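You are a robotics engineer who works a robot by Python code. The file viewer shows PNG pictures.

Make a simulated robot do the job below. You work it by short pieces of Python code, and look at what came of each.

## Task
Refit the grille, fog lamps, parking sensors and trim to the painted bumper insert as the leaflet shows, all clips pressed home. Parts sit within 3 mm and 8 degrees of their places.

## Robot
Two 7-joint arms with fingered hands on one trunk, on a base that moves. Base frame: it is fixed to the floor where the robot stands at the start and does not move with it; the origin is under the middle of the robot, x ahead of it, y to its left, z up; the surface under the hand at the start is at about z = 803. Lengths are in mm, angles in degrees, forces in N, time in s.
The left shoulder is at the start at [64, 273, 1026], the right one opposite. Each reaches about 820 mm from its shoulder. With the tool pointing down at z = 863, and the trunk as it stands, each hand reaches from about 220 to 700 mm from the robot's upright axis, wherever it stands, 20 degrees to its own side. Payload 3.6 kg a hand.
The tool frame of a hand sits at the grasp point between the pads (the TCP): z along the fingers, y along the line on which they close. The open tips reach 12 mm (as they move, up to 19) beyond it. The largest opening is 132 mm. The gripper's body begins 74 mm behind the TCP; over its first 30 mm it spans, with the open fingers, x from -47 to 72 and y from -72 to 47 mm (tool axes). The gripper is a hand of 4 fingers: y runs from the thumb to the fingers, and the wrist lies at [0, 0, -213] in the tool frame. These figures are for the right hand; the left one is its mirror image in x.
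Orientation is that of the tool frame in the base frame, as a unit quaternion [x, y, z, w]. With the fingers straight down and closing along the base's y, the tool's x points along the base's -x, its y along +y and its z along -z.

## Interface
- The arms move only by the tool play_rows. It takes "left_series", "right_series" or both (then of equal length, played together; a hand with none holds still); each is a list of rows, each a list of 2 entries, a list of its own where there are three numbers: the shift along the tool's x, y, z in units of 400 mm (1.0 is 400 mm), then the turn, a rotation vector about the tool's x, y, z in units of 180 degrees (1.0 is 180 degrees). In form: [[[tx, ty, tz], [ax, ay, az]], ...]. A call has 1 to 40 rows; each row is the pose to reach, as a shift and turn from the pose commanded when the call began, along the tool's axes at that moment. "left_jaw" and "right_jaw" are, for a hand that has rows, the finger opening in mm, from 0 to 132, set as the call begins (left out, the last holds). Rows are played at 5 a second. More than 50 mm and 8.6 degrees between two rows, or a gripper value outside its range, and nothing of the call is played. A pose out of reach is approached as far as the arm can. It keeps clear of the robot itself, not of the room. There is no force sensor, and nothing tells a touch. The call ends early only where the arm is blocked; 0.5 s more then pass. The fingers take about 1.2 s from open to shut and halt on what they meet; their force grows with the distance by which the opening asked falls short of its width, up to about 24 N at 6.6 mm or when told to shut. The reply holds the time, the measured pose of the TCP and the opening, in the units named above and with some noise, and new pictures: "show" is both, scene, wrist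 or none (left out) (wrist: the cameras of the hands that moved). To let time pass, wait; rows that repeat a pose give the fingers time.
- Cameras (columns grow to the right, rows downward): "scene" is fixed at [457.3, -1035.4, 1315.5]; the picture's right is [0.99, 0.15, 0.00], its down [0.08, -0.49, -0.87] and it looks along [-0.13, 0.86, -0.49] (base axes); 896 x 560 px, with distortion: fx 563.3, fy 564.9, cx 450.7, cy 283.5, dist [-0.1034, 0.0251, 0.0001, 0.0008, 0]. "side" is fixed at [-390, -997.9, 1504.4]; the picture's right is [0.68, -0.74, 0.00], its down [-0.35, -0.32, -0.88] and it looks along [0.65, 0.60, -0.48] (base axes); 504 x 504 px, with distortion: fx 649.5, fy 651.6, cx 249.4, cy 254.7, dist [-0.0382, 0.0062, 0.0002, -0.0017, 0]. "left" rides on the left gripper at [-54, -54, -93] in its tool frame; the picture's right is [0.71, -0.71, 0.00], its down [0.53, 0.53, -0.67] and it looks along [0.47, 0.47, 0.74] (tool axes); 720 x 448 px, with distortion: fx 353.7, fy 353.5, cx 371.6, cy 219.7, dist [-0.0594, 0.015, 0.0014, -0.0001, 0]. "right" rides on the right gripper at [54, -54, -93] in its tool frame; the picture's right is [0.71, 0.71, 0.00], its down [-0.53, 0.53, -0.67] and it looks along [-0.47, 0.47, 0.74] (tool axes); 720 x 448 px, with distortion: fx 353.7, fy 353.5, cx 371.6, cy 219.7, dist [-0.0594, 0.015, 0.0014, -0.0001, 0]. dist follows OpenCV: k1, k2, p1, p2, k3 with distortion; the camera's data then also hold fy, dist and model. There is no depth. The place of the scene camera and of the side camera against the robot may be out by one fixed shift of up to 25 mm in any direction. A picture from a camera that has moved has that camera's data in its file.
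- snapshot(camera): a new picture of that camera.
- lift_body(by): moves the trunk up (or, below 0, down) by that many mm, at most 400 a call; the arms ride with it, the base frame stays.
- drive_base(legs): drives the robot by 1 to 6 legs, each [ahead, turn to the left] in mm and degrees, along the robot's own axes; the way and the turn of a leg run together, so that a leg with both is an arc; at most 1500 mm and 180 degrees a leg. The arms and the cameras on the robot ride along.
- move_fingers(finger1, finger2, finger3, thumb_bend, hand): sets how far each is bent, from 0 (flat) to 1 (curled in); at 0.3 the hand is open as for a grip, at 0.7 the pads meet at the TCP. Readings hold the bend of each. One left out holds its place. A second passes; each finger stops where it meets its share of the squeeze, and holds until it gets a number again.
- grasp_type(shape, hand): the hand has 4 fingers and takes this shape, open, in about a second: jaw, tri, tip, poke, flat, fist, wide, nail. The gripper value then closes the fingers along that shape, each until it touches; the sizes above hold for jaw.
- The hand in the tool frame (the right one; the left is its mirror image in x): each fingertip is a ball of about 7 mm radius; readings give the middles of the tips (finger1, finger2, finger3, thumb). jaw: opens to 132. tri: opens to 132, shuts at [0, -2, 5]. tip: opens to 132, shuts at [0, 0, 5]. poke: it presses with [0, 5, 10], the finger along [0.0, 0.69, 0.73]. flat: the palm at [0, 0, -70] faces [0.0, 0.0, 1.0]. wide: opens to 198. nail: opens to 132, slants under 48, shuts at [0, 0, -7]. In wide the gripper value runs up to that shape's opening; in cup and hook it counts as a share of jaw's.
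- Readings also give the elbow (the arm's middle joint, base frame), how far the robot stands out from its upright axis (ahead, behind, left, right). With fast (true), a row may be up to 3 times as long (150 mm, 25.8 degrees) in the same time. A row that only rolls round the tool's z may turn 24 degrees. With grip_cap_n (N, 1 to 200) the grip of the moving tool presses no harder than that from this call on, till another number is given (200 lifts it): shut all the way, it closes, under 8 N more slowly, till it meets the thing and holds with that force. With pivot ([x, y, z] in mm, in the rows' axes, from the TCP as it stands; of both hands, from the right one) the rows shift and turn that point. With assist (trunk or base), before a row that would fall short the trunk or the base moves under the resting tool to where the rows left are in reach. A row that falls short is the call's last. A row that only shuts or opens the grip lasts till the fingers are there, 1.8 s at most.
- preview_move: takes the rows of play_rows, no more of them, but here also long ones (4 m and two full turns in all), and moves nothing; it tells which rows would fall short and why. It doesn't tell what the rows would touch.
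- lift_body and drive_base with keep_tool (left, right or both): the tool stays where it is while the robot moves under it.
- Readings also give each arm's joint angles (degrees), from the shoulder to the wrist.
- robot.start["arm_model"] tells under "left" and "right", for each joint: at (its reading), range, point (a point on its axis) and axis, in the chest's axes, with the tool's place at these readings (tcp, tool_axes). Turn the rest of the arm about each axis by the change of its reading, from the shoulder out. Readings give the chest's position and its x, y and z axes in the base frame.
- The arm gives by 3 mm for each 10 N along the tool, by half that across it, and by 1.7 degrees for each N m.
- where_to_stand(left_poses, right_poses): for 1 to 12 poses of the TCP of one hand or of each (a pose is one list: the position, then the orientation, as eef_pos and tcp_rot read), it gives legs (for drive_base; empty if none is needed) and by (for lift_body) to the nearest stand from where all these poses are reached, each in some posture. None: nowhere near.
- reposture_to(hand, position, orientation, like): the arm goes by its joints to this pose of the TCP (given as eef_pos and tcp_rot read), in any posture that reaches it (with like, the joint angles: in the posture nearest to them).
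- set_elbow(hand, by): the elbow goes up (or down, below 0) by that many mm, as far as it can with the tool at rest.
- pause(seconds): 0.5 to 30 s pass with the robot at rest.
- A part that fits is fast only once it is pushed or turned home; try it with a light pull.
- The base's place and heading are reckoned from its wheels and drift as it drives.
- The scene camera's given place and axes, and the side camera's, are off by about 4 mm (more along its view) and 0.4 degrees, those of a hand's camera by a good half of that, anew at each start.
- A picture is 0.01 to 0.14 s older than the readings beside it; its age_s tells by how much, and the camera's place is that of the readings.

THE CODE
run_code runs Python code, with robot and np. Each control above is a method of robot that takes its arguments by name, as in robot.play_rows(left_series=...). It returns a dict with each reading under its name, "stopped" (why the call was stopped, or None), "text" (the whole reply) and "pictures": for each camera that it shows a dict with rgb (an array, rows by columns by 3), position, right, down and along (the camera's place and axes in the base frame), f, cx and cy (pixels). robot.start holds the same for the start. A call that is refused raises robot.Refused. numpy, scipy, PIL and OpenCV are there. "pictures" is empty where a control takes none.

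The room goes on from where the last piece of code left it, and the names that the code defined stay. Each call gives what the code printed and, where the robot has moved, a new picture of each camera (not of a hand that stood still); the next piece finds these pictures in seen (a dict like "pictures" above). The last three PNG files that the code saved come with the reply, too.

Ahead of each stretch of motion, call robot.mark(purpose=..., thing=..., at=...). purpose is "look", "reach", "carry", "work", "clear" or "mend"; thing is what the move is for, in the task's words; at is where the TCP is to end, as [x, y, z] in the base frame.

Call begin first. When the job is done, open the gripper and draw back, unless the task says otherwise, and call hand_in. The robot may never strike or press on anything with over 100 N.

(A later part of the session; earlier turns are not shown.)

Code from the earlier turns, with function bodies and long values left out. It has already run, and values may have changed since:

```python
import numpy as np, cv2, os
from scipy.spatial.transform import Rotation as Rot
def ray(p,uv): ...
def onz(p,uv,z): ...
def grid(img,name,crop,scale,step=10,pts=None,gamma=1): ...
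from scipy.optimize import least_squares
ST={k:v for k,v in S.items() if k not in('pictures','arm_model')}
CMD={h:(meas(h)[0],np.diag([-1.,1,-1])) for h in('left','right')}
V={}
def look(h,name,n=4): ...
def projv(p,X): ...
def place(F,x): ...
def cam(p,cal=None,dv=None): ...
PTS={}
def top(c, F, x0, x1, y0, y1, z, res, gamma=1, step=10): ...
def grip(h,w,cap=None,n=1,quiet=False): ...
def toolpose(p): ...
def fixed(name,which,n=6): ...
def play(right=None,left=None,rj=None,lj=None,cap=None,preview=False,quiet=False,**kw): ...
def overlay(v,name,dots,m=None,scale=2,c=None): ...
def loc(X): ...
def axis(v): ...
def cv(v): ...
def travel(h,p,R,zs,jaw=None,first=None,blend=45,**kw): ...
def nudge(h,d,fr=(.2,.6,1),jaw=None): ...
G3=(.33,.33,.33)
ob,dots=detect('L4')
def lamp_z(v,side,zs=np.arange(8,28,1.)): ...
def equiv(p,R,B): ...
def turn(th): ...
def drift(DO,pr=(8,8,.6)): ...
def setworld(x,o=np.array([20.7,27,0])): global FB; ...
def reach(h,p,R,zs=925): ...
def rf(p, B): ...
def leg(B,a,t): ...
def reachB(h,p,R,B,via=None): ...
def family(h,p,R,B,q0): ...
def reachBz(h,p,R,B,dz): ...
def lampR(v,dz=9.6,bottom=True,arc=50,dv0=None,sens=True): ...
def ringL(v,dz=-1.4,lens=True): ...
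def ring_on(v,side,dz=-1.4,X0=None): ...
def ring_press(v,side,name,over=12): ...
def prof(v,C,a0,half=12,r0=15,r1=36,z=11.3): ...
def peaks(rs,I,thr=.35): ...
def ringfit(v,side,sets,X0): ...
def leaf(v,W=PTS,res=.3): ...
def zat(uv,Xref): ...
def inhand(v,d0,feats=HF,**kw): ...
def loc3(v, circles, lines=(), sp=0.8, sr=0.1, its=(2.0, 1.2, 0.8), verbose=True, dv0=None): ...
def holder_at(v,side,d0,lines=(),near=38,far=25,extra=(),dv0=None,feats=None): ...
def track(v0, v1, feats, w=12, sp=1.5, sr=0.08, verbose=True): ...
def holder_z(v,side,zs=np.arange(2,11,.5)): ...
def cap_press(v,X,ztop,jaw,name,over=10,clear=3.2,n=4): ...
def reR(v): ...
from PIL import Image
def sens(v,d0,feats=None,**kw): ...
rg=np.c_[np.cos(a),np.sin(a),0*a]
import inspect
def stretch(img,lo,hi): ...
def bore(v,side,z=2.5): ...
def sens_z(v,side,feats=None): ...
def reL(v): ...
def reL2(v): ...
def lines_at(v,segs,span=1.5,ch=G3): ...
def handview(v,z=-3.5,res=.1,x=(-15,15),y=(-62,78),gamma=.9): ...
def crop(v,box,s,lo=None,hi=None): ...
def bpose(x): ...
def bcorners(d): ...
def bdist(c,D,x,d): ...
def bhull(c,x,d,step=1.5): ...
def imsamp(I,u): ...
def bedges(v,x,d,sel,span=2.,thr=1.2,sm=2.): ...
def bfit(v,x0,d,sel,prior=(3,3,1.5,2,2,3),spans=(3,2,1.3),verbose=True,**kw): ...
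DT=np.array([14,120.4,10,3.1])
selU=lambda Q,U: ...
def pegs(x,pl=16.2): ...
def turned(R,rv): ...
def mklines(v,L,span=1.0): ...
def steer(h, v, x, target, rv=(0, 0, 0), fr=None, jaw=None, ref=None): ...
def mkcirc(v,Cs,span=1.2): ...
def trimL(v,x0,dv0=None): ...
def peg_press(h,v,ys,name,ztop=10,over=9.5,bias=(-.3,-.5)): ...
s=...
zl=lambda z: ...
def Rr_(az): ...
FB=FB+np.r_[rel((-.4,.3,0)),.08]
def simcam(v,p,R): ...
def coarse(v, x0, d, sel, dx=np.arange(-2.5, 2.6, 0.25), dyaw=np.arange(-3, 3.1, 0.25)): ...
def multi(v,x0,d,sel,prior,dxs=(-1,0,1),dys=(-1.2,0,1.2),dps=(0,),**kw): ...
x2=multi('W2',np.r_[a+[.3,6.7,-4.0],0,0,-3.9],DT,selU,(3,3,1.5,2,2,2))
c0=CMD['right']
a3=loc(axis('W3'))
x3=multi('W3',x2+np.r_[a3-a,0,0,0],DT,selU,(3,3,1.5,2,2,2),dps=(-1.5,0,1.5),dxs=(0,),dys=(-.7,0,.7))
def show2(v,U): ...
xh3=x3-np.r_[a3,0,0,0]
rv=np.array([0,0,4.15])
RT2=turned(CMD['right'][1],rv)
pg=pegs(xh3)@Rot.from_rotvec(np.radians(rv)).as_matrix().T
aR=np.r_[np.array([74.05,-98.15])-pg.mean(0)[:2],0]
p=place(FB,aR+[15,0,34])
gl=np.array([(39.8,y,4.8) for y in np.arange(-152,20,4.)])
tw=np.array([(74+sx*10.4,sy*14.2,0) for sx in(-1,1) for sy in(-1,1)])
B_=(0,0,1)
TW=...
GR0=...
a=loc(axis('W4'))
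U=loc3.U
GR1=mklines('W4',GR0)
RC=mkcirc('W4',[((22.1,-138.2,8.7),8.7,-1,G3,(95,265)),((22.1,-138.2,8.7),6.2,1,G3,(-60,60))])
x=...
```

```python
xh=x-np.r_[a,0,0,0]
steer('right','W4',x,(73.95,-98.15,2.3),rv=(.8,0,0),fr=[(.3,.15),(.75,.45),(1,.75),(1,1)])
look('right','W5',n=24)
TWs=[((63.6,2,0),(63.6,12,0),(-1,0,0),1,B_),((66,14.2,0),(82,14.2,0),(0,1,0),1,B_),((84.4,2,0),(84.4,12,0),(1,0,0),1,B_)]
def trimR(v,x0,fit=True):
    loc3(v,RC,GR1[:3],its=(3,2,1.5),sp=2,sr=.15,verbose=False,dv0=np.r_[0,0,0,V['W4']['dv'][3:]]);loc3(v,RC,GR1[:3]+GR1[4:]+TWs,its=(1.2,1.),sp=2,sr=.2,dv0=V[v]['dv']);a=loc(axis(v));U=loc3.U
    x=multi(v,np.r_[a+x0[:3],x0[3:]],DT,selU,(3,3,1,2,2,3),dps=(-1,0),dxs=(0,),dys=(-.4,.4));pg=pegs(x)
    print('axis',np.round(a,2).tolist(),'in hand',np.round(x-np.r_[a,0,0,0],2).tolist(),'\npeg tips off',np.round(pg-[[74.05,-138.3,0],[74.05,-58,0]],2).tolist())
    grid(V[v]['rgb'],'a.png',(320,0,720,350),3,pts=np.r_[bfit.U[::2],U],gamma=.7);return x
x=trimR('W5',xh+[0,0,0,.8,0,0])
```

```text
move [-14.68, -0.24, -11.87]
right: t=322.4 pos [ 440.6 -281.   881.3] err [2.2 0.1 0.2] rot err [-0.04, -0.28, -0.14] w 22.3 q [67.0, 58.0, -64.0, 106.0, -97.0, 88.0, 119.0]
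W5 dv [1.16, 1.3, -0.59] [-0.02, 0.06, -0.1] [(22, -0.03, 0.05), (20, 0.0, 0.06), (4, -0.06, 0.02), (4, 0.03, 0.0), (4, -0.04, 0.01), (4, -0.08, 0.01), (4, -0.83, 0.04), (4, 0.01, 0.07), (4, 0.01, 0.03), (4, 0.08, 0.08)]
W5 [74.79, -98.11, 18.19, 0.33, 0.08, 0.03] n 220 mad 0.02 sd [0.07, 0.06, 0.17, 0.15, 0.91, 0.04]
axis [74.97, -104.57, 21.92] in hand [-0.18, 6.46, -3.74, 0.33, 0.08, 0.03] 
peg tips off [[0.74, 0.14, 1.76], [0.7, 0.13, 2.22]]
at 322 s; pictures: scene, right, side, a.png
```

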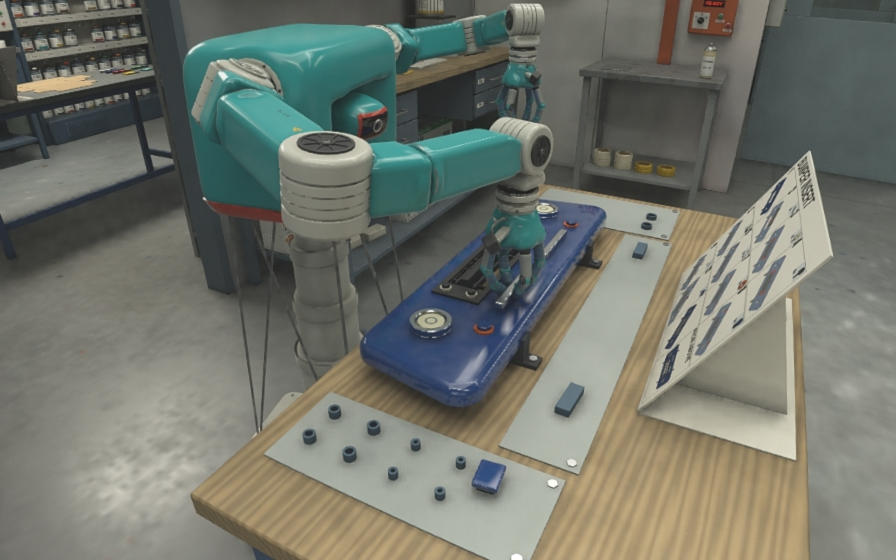

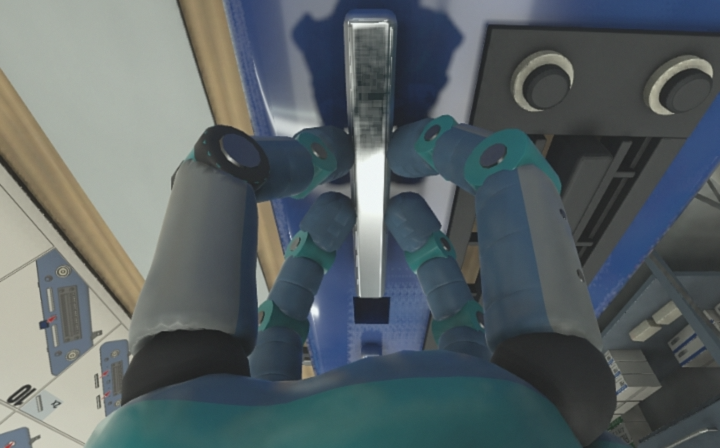

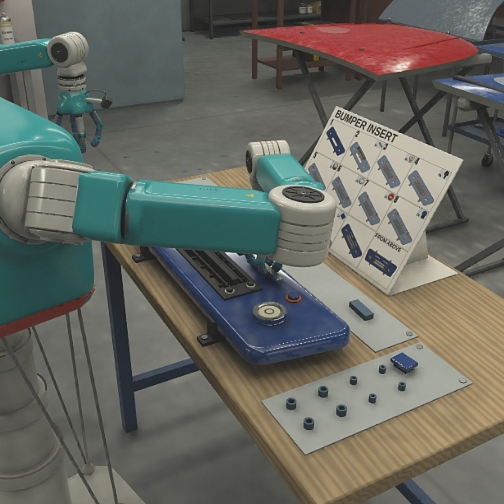

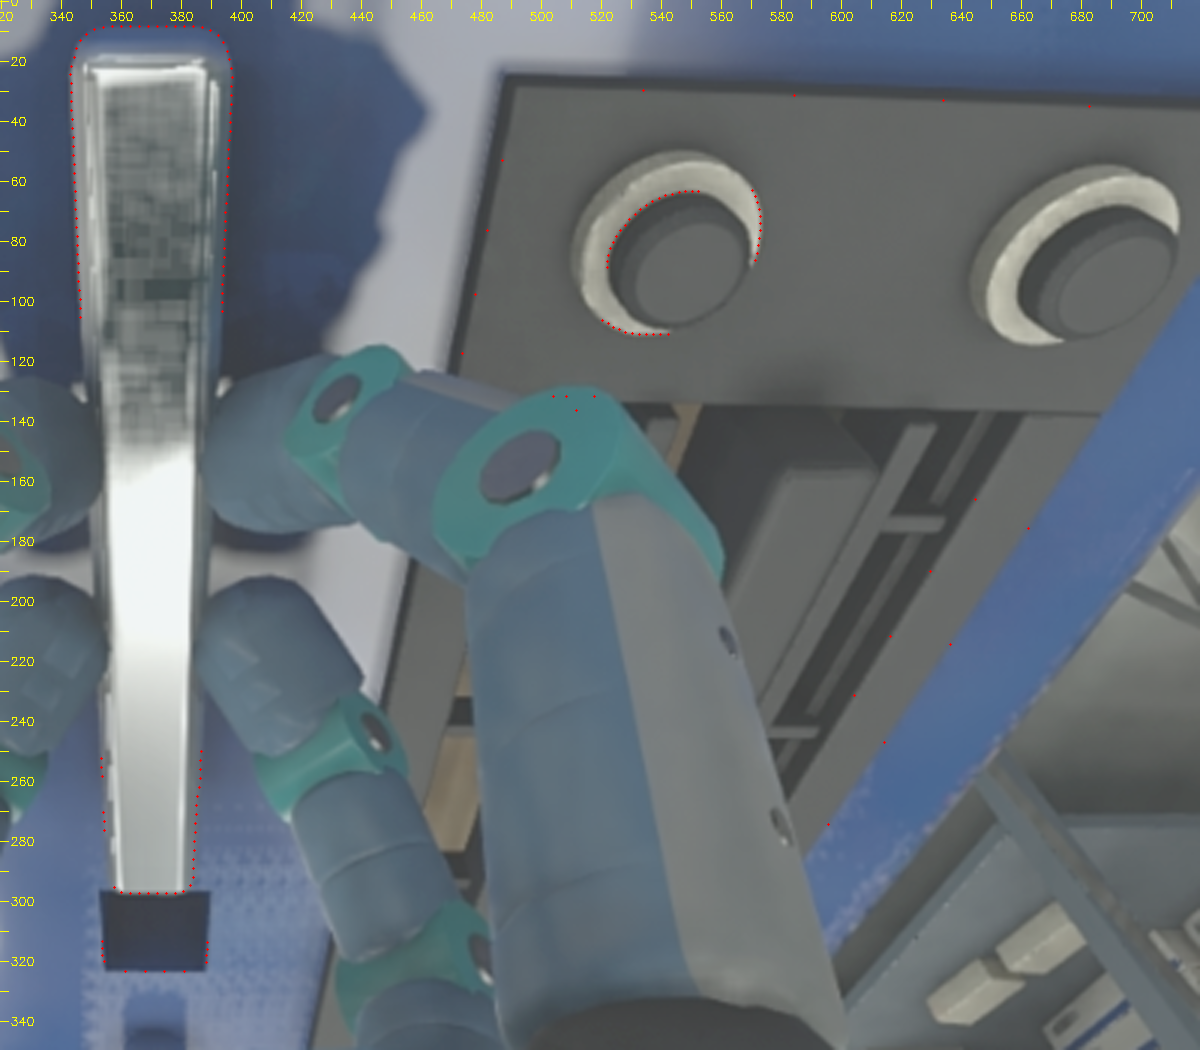

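```python
GR1=GR1[:5]
xh=x-np.r_[loc(axis('W5')),0,0,0]
nudge('right',(-.7,-.1,-1.2),fr=(.4,1))
look('right','W6',n=20);x=trimR('W6',xh);off=pegs(x)-[[74.05,-138.3,0],[74.05,-58,0]]
if abs(off[:,:2]).max()<.5:
    m=off.mean(0);nudge('right',(-.6*m[0],-.6*m[1],-m[2]-3.2),fr=(.2,.5,.8,1))
    look('right','W7',n=20);x=trimR('W7',xh);print(ST['right_fingertips'])
```

```text
right: t=323.1 pos [ 440.1 -280.4  880.6] err [2.3 0.6 0.7] rot err [-0.04, -0.28, -0.14] w 22.3 q [67.0, 58.0, -64.0, 106.0, -97.0, 88.0, 119.0]
W6 dv [0.02, 0.82, 0.47] [-0.08, 0.08, -0.17] [(22, -0.01, 0.06), (20, -0.0, 0.04), (4, -0.06, 0.02), (4, 0.03, 0.01), (4, -0.04, 0.05), (4, -0.05, 0.04), (4, -0.01, 0.06), (4, -0.01, 0.05), (4, 0.02, 0.08)]
W6 [74.07, -97.79, 17.12, 0.42, 0.0, 0.02] n 219 mad 0.02 sd [0.07, 0.06, 0.17, 0.15, 0.94, 0.05]
axis [74.24, -104.27, 20.87] in hand [-0.18, 6.48, -3.75, 0.42, 0.0, 0.02] 
peg tips off [[0.03, 0.48, 0.63], [0.0, 0.48, 1.22]]
right: t=324.2 pos [ 438.4 -280.7  875.8] err [ 0.7  0.6 -0. ] rot err [-0.04, -0.28, -0.14] w 22.3 q [67.0, 58.0, -65.0, 106.0, -98.0, 87.0, 119.0]
W7 dv [0.04, 1.57, -0.81] [-0.01, 0.01, -0.14] [(21, -0.04, 0.05), (20, 0.01, 0.04), (4, -0.05, 0.02), (4, 0.01, 0.01), (4, 0.0, 0.01), (4, -0.03, 0.02), (4, 0.01, 0.02), (4, -0.01, 0.05), (4, -0.0, 0.06)]
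W7 [73.55, -97.89, 13.12, 0.42, -0.01, -0.01] n 224 mad 0.023 sd [0.07, 0.06, 0.18, 0.15, 1.06, 0.04]
axis [73.69, -104.39, 16.95] in hand [-0.14, 6.5, -3.83, 0.42, -0.01, -0.01] 
peg tips off [[-0.51, 0.38, -3.37], [-0.49, 0.37, -2.78]]
[[16.6, 0.2, 5.3], [0.2, 16.3, 4.8], [-17.4, 0.1, 4.6], [0.5, -16.5, 4.5]]
at 324 s; pictures: scene, right, side, a.png
```

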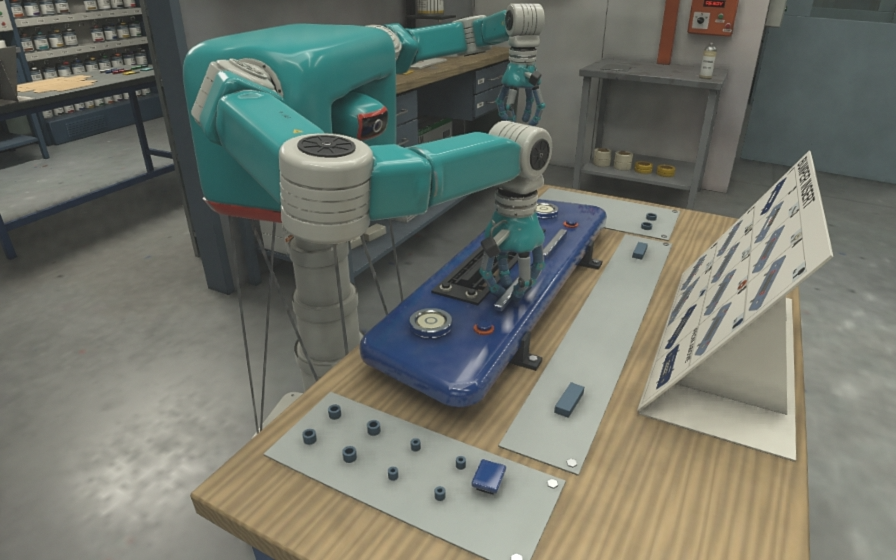

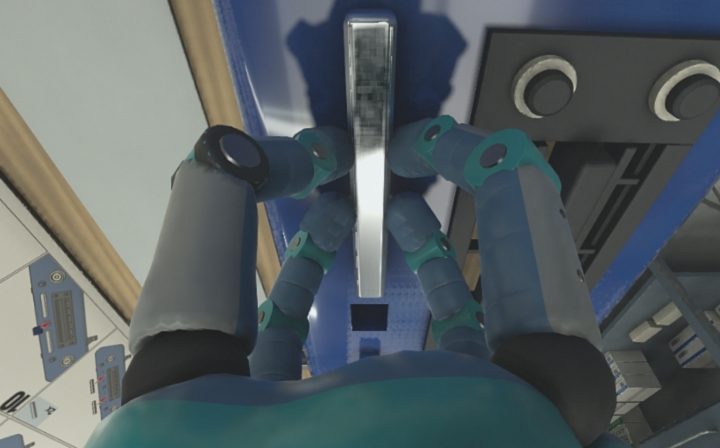

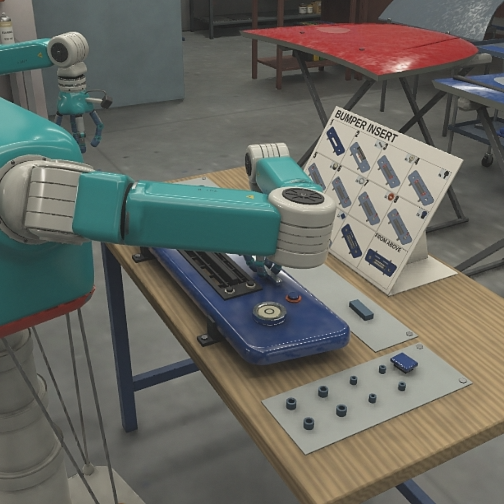

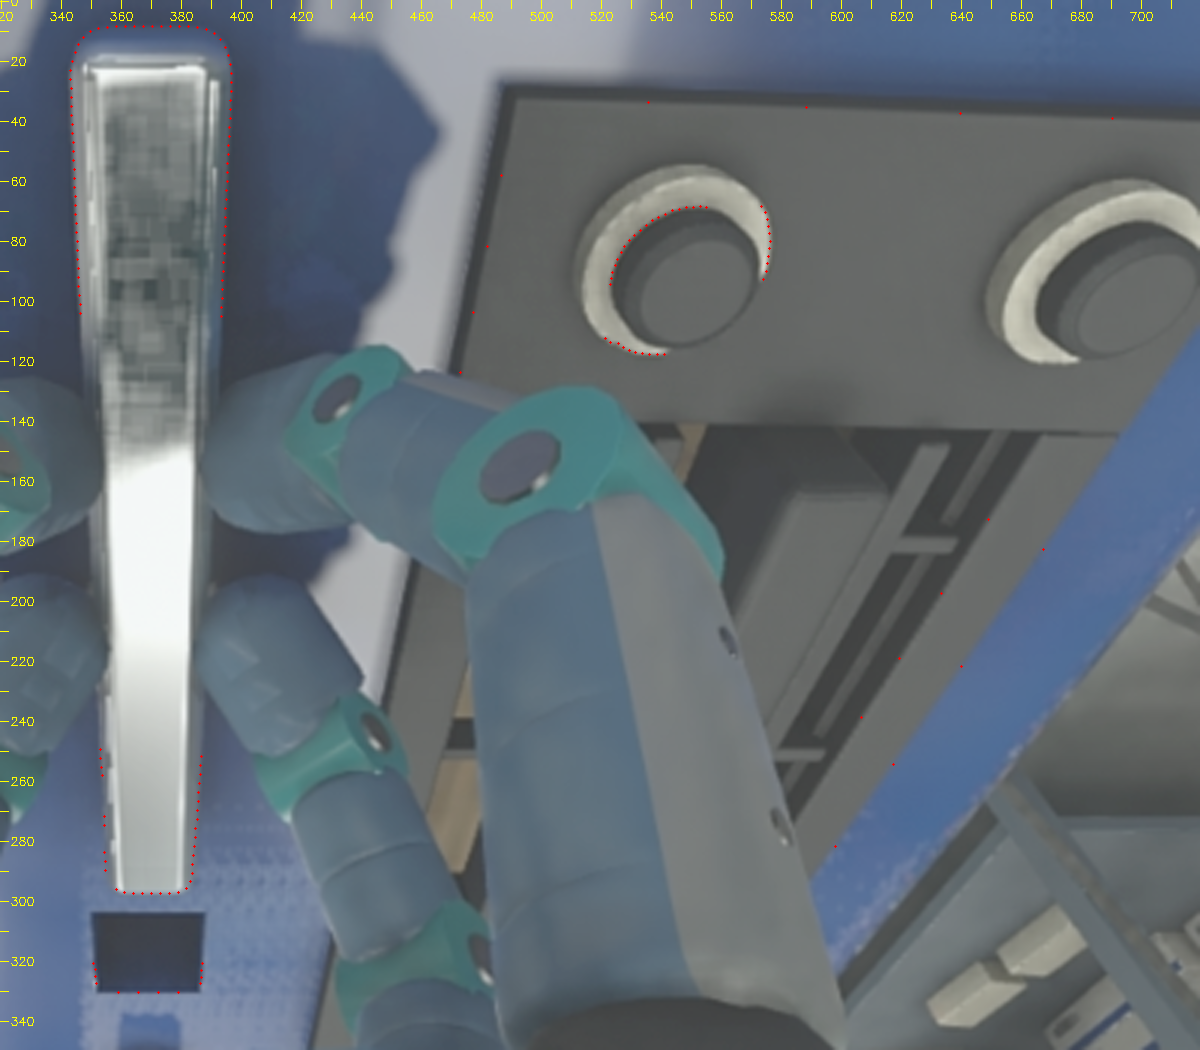

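```python
nudge('right',(.3,-.2,-2.0),fr=(.5,1))
grip('right',30)
look('right','W8',n=20)
loc3('W8',RC,GR1[:3],its=(3,2,1.5),sp=2,sr=.15,verbose=False);loc3('W8',RC,GR1[:3]+GR1[4:]+TWs,its=(1.2,1.),sp=2,sr=.2,dv0=V['W8']['dv']);print(loc(axis('W8')))
x=multi('W8',np.array([74.05,-98.15,9.3,0,0,0.]),DT,selU,(2,1,1.5,1,1,2),dxs=(-.4,.4),dys=(0,))
show2('W8',bfit.U)
if x[2]<10.6 and abs(x[3])<1:
    peg_press('right','W8',(-58,-138.3),'right trim strip',ztop=9.2,over=11,bias=(0,0))
    look('right','W9',n=10);print(ST['right_fingertips'],loc(toolpose('W9')[0]))
```

```text
right: t=325.0 pos [ 440.  -281.2  873.9] err [2.1 0.4 0.1] rot err [-0.15, -0.31, -0.03] w 22.3 q [67.0, 58.0, -65.0, 106.0, -98.0, 87.0, 119.0]
right: t=326.3 pos [ 439.9 -281.4  874.1] err [2.  0.2 0.3] rot err [-0.15, -0.31, -0.14] w 30.1 q [67.0, 58.0, -65.0, 106.0, -98.0, 87.0, 119.0]
W8 dv [1.05, 0.39, 0.34] [0.02, 0.12, -0.11] [(20, -0.01, 0.04), (20, 0.0, 0.03), (4, -0.07, 0.03), (4, 0.0, 0.01), (4, -0.04, 0.02), (4, -0.02, 0.02), (4, 0.06, 0.06), (4, -0.01, 0.03), (4, 0.09, 0.08)]
[  74.1 -104.5   14.5]
W8 [73.88, -98.39, 9.9, 0.35, -0.49, 0.31] n 201 mad 0.024 sd [0.09, 0.07, 0.19, 0.16, 1.4, 0.04]
right: t=328.9 pos [ 454.7 -235.3  883.1] err [ 1.9  2.2 10.3] rot err [-0.07, -0.64, -0.15] w 0.2 q [70.0, 50.0, -65.0, 102.0, -98.0, 89.0, 122.0]
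right: t=331.1 pos [ 428.8 -314.5  882.7] err [ 1.9 -0.9  9.9] rot err [-0.19, -0.67, -0.26] w 0.2 q [65.0, 64.0, -63.0, 108.0, -97.0, 86.0, 116.0]
[[5.0, 0.8, 5.2], [0.3, 6.5, 5.0], [-5.7, 0.2, 5.5], [0.2, -6.1, 4.7]] [  74.1 -139.3   23.4]
at 331 s; pictures: scene, right, side, a.png
```

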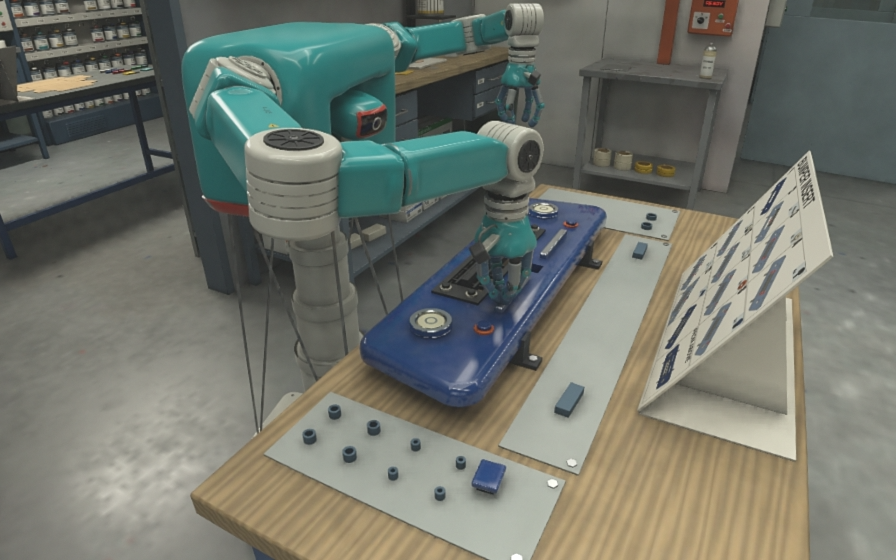

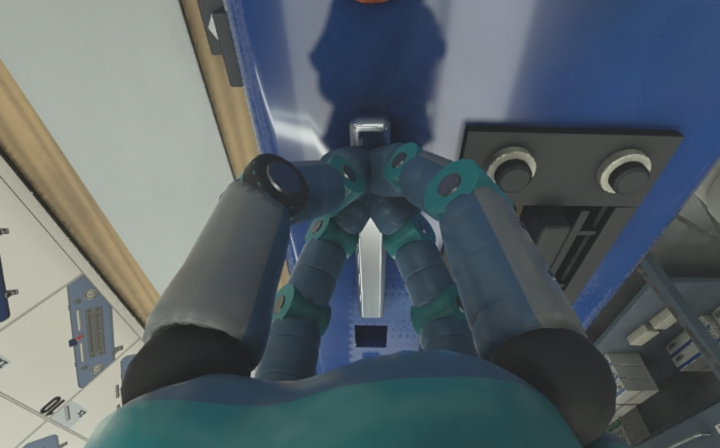

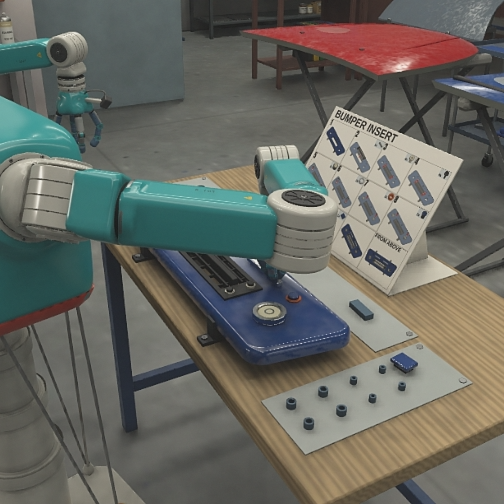

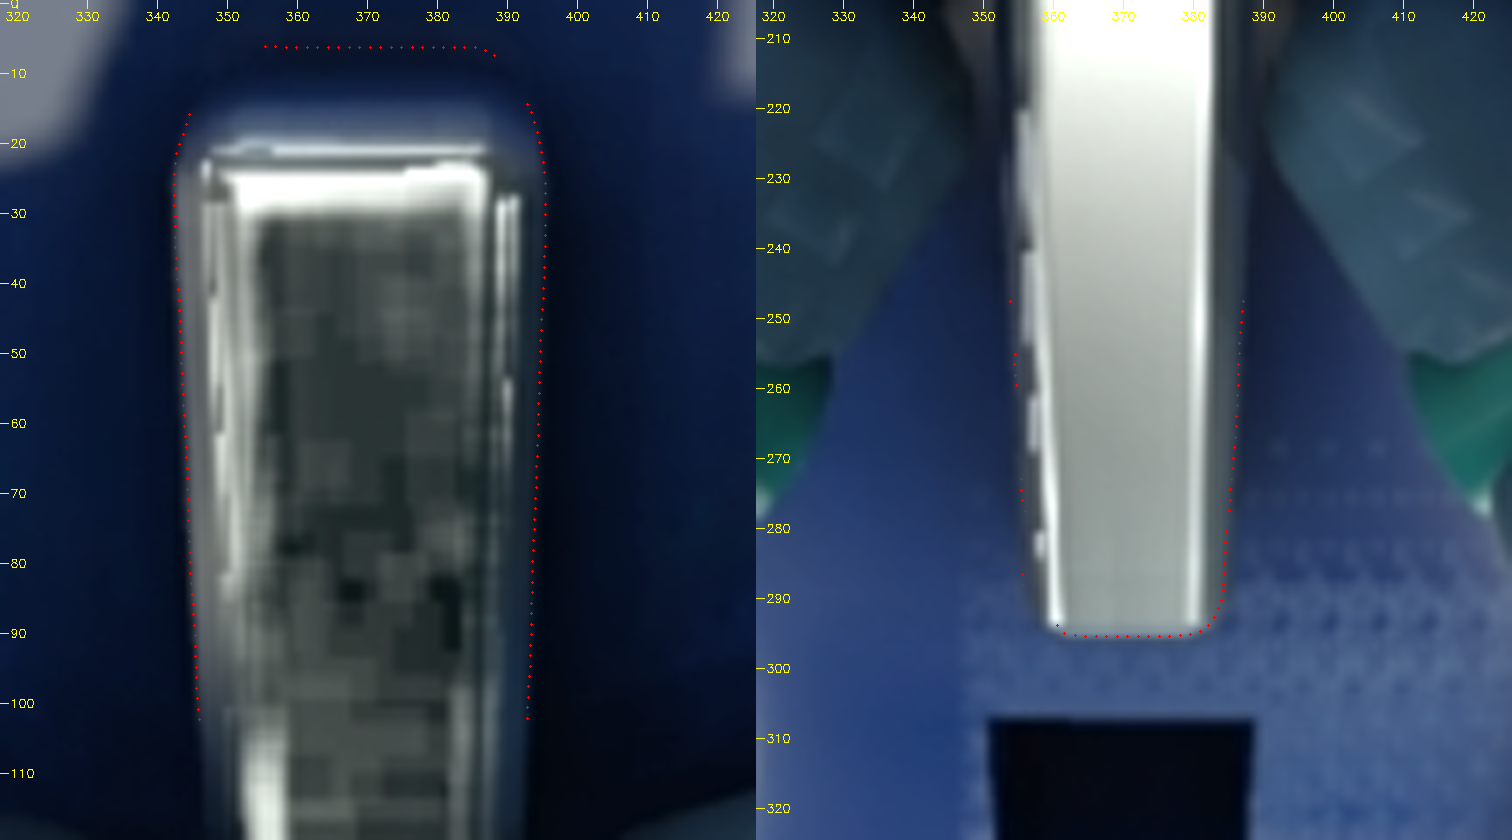

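```python
fixed('scW','scene',n=24);fixed('sdW','side',n=24)
def lo(v,uv,z): return np.round(loc(onz(cv(v),uv,z)),1).tolist()
for z in(815.5,817.5):
    ims=[top(cv(v),FB,145,200,-435,-375,z-FB[2],.1,gamma=.8,step=5) for v in('n1','q1','scW')]
    Image.fromarray(np.hstack(ims)).save('a.png' if z<816 else 'b.png')
X0=place(FB,(175.5,-404,-42))
L=[]
for v in V:
    c=cam(v);d=np.linalg.norm(c['position']-X0);u=projv(c,X0)[0]
    if (X0-c['position'])@c['along']>0 and 0<u[0]<720 and 0<u[1]<448 and d<330: L.append((v,int(d),np.round(u).tolist()))
print(L)
```

```text
[('n1', 149, [20.0, 61.0]), ('n2', 150, [22.0, 62.0]), ('o1', 142, [207.0, 178.0]), ('o2', 142, [208.0, 179.0]), ('q1', 131, [248.0, 154.0]), ('q2', 131, [252.0, 156.0])]
at 331 s; pictures: a.png, b.png
```

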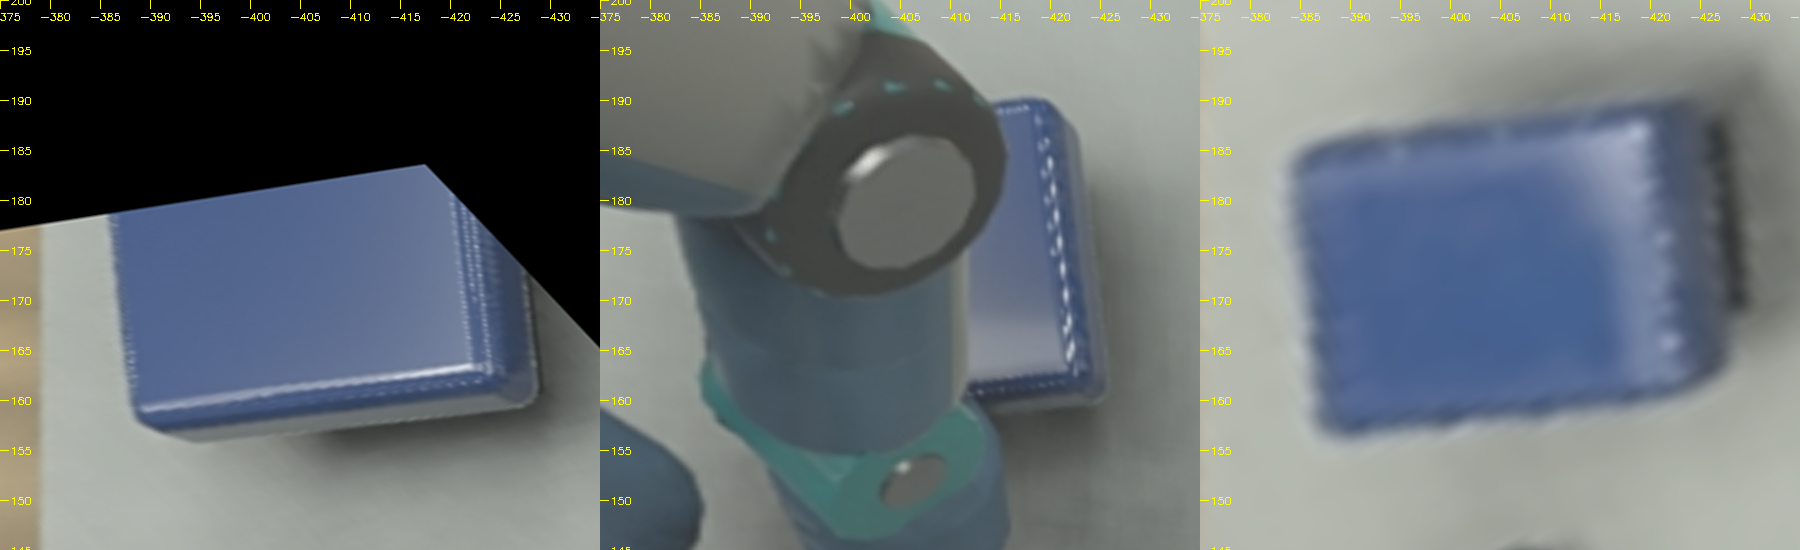

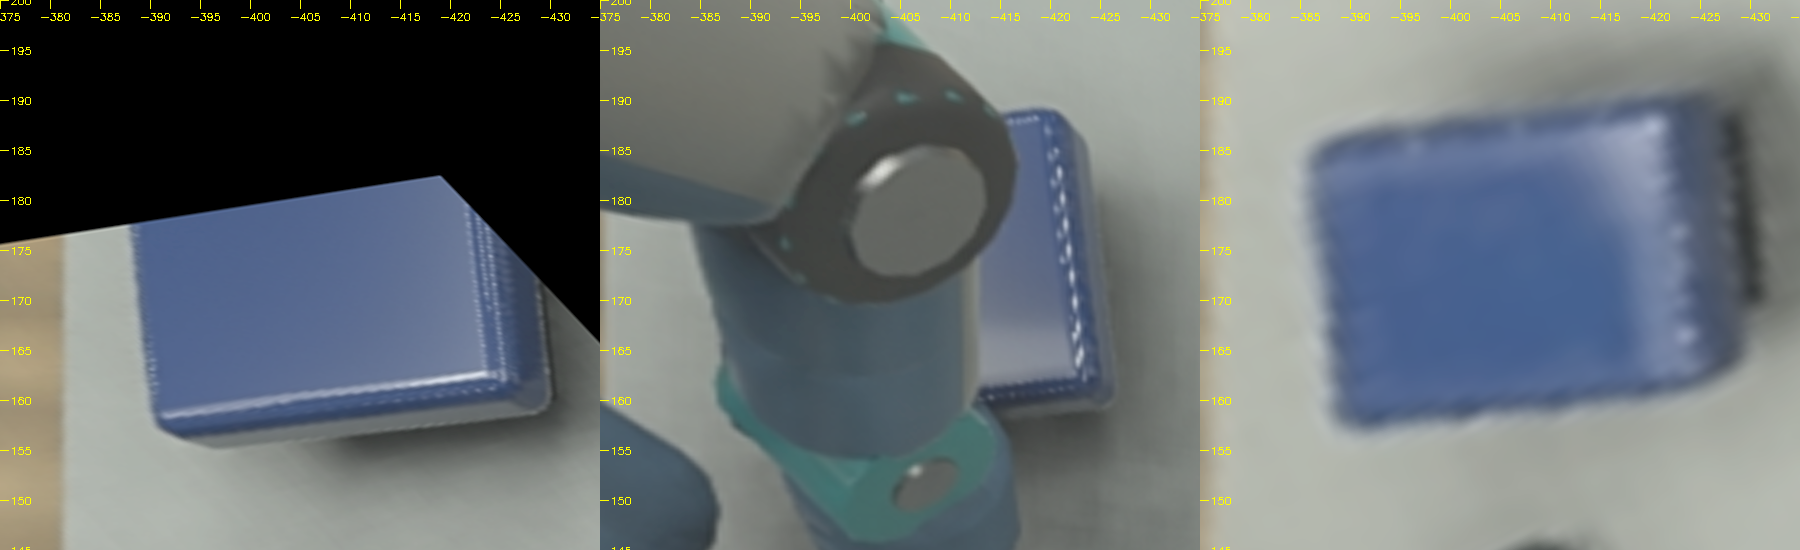

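```python
DC=np.array([30.,38,6,2]);xC=np.array([174.,-404.3,816.0-FB[2],0,0,7.])
SEL={'n1':lambda Q,U:(U[:,0]>4)&(U[:,1]>4)&(Q[:,0]<8),'q1':lambda Q,U:(Q[:,1]<-12),'scW':lambda Q,U:~((Q[:,1]<-16)&(abs(Q[:,0])<12)),'sdW':lambda Q,U:(Q[:,2]>-3)}
vs=list(SEL);dv0={v:V[v].get('dv',np.zeros(6)) for v in vs};print(dv0)
pp=np.r_[xC[[0,1,2,5]],DC,np.zeros(12)]
def unp(p): return np.r_[p[:3],0,0,p[3]],p[4:8]
for sp in(5,3,2,1.5):
    x_,d_=unp(pp);ob={}
    for i,v in enumerate(vs):
        xs=x_+np.r_[pp[8+3*i:11+3*i],0,0,0];U,Q=bedges(v,xs,d_,SEL[v],sp if v[0]!='s' else min(sp,1.5),sm=1.5);ob[v]=(U,ray(cv(v),U))
    def f(p):
        x_,d_=unp(p);o=[bdist(cv(v),ob[v][1],x_+np.r_[p[8+3*i:11+3*i],0,0,0],d_)/(.15 if v[0]!='s' else .3) for i,v in enumerate(vs)]
        return np.r_[np.concatenate(o),p[8:]/np.array([.5]*6+[1.]*6)*3,(p[4:8]-DC)/[3,3,2,1]]
    s=least_squares(f,pp,loss='soft_l1');pp=s.x
print(np.round(pp,2).tolist(),'top z',pp[2]+FB[2],np.round(np.sqrt(np.diag(np.linalg.inv(s.jac.T@s.jac)))[:8]*3,2))
xC,DC=unp(pp)
ims=[grid(V['n1']['rgb'],'a.png',(0,10,110,120),6,pts=ob['n1'][0]),grid(V['q1']['rgb'],'a.png',(190,80,300,190),6,pts=ob['q1'][0])];Image.fromarray(np.hstack(ims)).save('a.png')
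def plugpts(x,w,l,z0):
    R=Rot.from_rotvec(np.radians(x[3:6])).as_matrix();C=np.array([(-w/2,-l/2),(w/2,-l/2),(w/2,l/2),(-w/2,l/2),(-w/2,-l/2)]);P=np.concatenate([np.linspace(a,b,15) for a,b in zip(C[:-1],C[1:])]);return x[:3]+np.c_[P,np.full(len(P),z0)]@R.T
ims=[]
for i,v,box,sc in((2,'scW',(463,452,513,502),16),(3,'sdW',(384,343,424,383),20)):
    xs=xC+np.r_[pp[8+3*i:11+3*i],0,0,0];ims.append(grid(V[v]['rgb'],'b.png',box,sc,pts=np.r_[ob[v][0],projv(cv(v),place(FB,plugpts(xs,20,27.6,802.7-FB[2]-xC[2])))],gamma=.7))
Image.fromarray(np.hstack(ims)).save('b.png')
```

```text
{'n1': array([0., 0., 0., 0., 0., 0.]), 'q1': array([0., 0., 0., 0., 0., 0.]), 'scW': array([0., 0., 0., 0., 0., 0.]), 'sdW': array([0., 0., 0., 0., 0., 0.])}
Traceback (most recent call last):
  File "code238", line 9, in <module>
    xs=x_+np.r_[pp[8+3*i:11+3*i],0,0,0];U,Q=bedges(v,xs,d_,SEL[v],sp if v[0]!='s' else min(sp,1.5),sm=1.5);ob[v]=(U,ray(cv(v),U))
                                                                                                                    ~~~^^^^^^^^^
  File "code4", line 9, in ray
    x=cv2.undistortPointsIter(np.array(uv,float).reshape(-1,1,2),K,d,None,None,(3,50,1e-9)).reshape(-1,2)
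      ~~~~~~~~~~~~~~~~~~~~~~~^^^^^^^^^^^^^^^^^^^^^^^^^^^^^^^^^^^^^^^^^^^^^^^^^^^^^^^^^^^^^^
cv2.error: OpenCV(4.12.0) /io/opencv/modules/calib3d/src/undistort.dispatch.cpp:347: error: (-215:Assertion failed) CV_IS_MAT(_src) && CV_IS_MAT(_dst) && (_src->rows == 1 || _src->cols == 1) && (_dst->rows == 1 || _dst->cols == 1) && _src->cols + _src->rows - 1 == _dst->rows + _dst->cols - 1 && (CV_MAT_TYPE(_src->type) == CV_32FC2 || CV_MAT_TYPE(_src->type) == CV_64FC2) && (CV_MAT_TYPE(_dst->type) == CV_32FC2 || CV_MAT_TYPE(_dst->type) == CV_64FC2) in function 'cvUndistortPointsInternal'
at 331 s; pictures: none, as the robot has not moved
```

```python
exec(inspect.getsource(bedges).replace('U[:,0]<717','U[:,0]<I.shape[1]-3').replace('U[:,1]<445','U[:,1]<I.shape[0]-3'))
DC=np.array([30.,38,6,2]);xC=np.array([174.,-404.3,816.0-FB[2],0,0,7.]);pp=np.r_[xC[[0,1,2,5]],DC,np.zeros(12)]
for sp in(5,3,2,1.5):
    x_,d_=unp(pp);ob={}
    for i,v in enumerate(vs):
        xs=x_+np.r_[pp[8+3*i:11+3*i],0,0,0];U,Q=bedges(v,xs,d_,SEL[v],sp if v[0]!='s' else min(sp,1.5),sm=1.5);ob[v]=(U,ray(cv(v),U))
    def f(p):
        x_,d_=unp(p);o=[bdist(cv(v),ob[v][1],x_+np.r_[p[8+3*i:11+3*i],0,0,0],d_)/(.15 if v[0]!='s' else .3) for i,v in enumerate(vs)]
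        return np.r_[np.concatenate(o),p[8:]/np.array([.5]*6+[1.]*6)*3,(p[4:8]-DC)/[3,3,2,1]]
    s=least_squares(f,pp,loss='soft_l1');pp=s.x
print(np.round(pp,2).tolist(),'top z',pp[2]+FB[2],np.round(np.sqrt(np.diag(np.linalg.inv(s.jac.T@s.jac)))[:8]*3,2))
xC,DC=unp(pp)
ims=[grid(V['n1']['rgb'],'a.png',(0,10,110,120),6,pts=ob['n1'][0]),grid(V['q1']['rgb'],'a.png',(190,80,300,190),6,pts=ob['q1'][0])];Image.fromarray(np.hstack(ims)).save('a.png')
def plugpts(x,w,l,z0):
    R=Rot.from_rotvec(np.radians(x[3:6])).as_matrix();C=np.array([(-w/2,-l/2),(w/2,-l/2),(w/2,l/2),(-w/2,l/2),(-w/2,-l/2)]);P=np.concatenate([np.linspace(a,b,15) for a,b in zip(C[:-1],C[1:])]);return x[:3]+np.c_[P,np.full(len(P),z0)]@R.T
ims=[]
for i,v,box,sc in((2,'scW',(463,452,513,502),16),(3,'sdW',(384,343,424,383),20)):
    xs=xC+np.r_[pp[8+3*i:11+3*i],0,0,0];ims.append(grid(V[v]['rgb'],'b.png',box,sc,pts=np.r_[ob[v][0],projv(cv(v),place(FB,plugpts(xs,20,27.6,802.7-FB[2]-xC[2])))],gamma=.7))
Image.fromarray(np.hstack(ims)).save('b.png')
```

```text
[172.96, -405.13, -39.93, 6.46, 29.44, 37.4, 8.49, 2.9, 0.0, -1.52, -0.17, 0.02, 0.25, 0.44, 0.07, 0.02, -0.07, -0.2, 0.09, -0.08] top z 818.7844222914509 [0.5 1.  1.1 0.3 0.4 0.6 0.5 0.5]
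at 331 s; pictures: a.png, b.png
```

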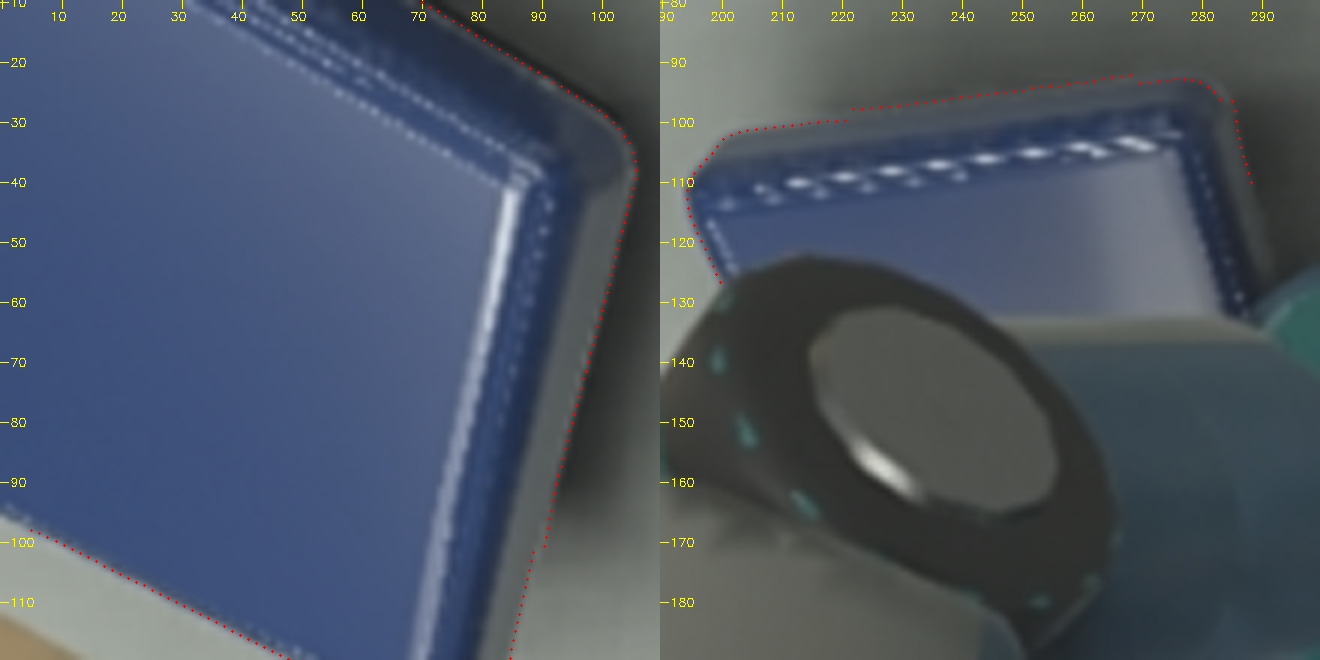

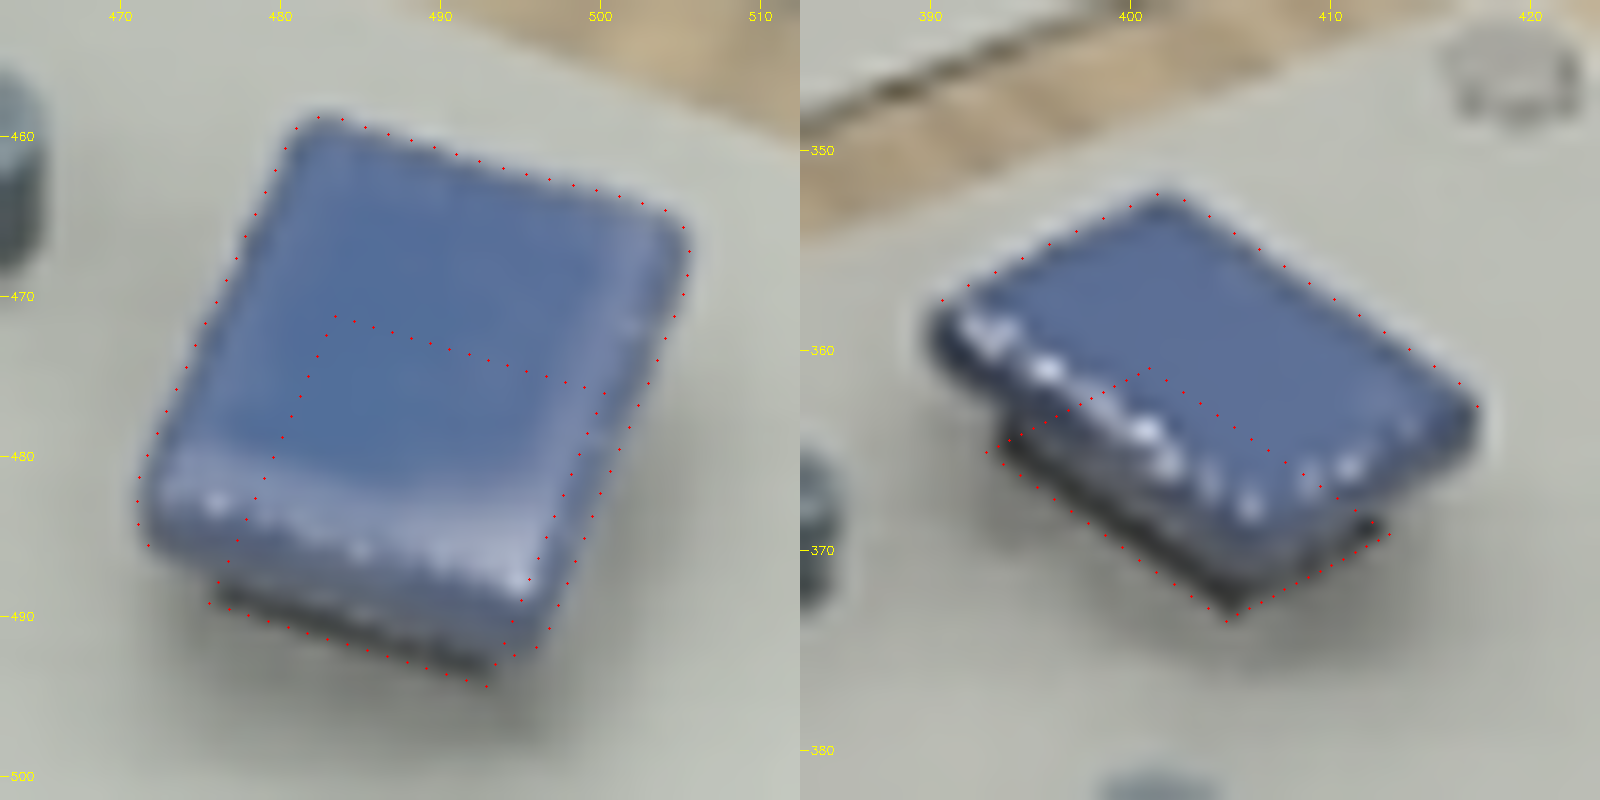

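```python
print(loc(PTS['p3']),loc(PTS['p4']))
xC=np.array([173.3,-404.7,818.3-FB[2],0,0,6.5]);DC=np.array([29.5,37.5,8,2.6]);RC_=Rr_(141.5)
pC=place(FB,xC[:3]+[0,0,4.0])
robot.mark(purpose='reach',thing='tow hook cover',at=pC.tolist())
travel('right',pC+[0,0,11]-[1.6,.6,-.3],RC_,897,jaw=45,first=(17,),blend=28,v=42)
look('right','X1',n=24);a=loc(axis('X1'));print(a,loc(V['X1']['pose'][0]),ST['right_fingertips'])
grid(V['X1']['rgb'],'a.png',(280,80,460,250),6,pts=bhull(cv('X1'),xC,DC)[0],gamma=.7)
```

```text
[ 133.6 -396.4  -35. ] [ 133.8 -446.6  -35. ]
right: t=334.2 pos [ 436.1 -596.3  832.7] err [ 0.6  0.4 -0.9] rot err [-0.07, 0.09, 0.08] w 44.7 q [52.0, 76.0, -60.0, 71.0, -89.0, 76.0, 12.0]
[ 172.5 -404.9  -25.9] [ 172.4 -405.2  -26. ] [[28.8, -0.3, 4.8], [0.2, 29.5, 6.0], [-29.1, 0.6, 6.0], [0.1, -28.2, 5.1]]
at 334 s; pictures: scene, right, side, a.png
```

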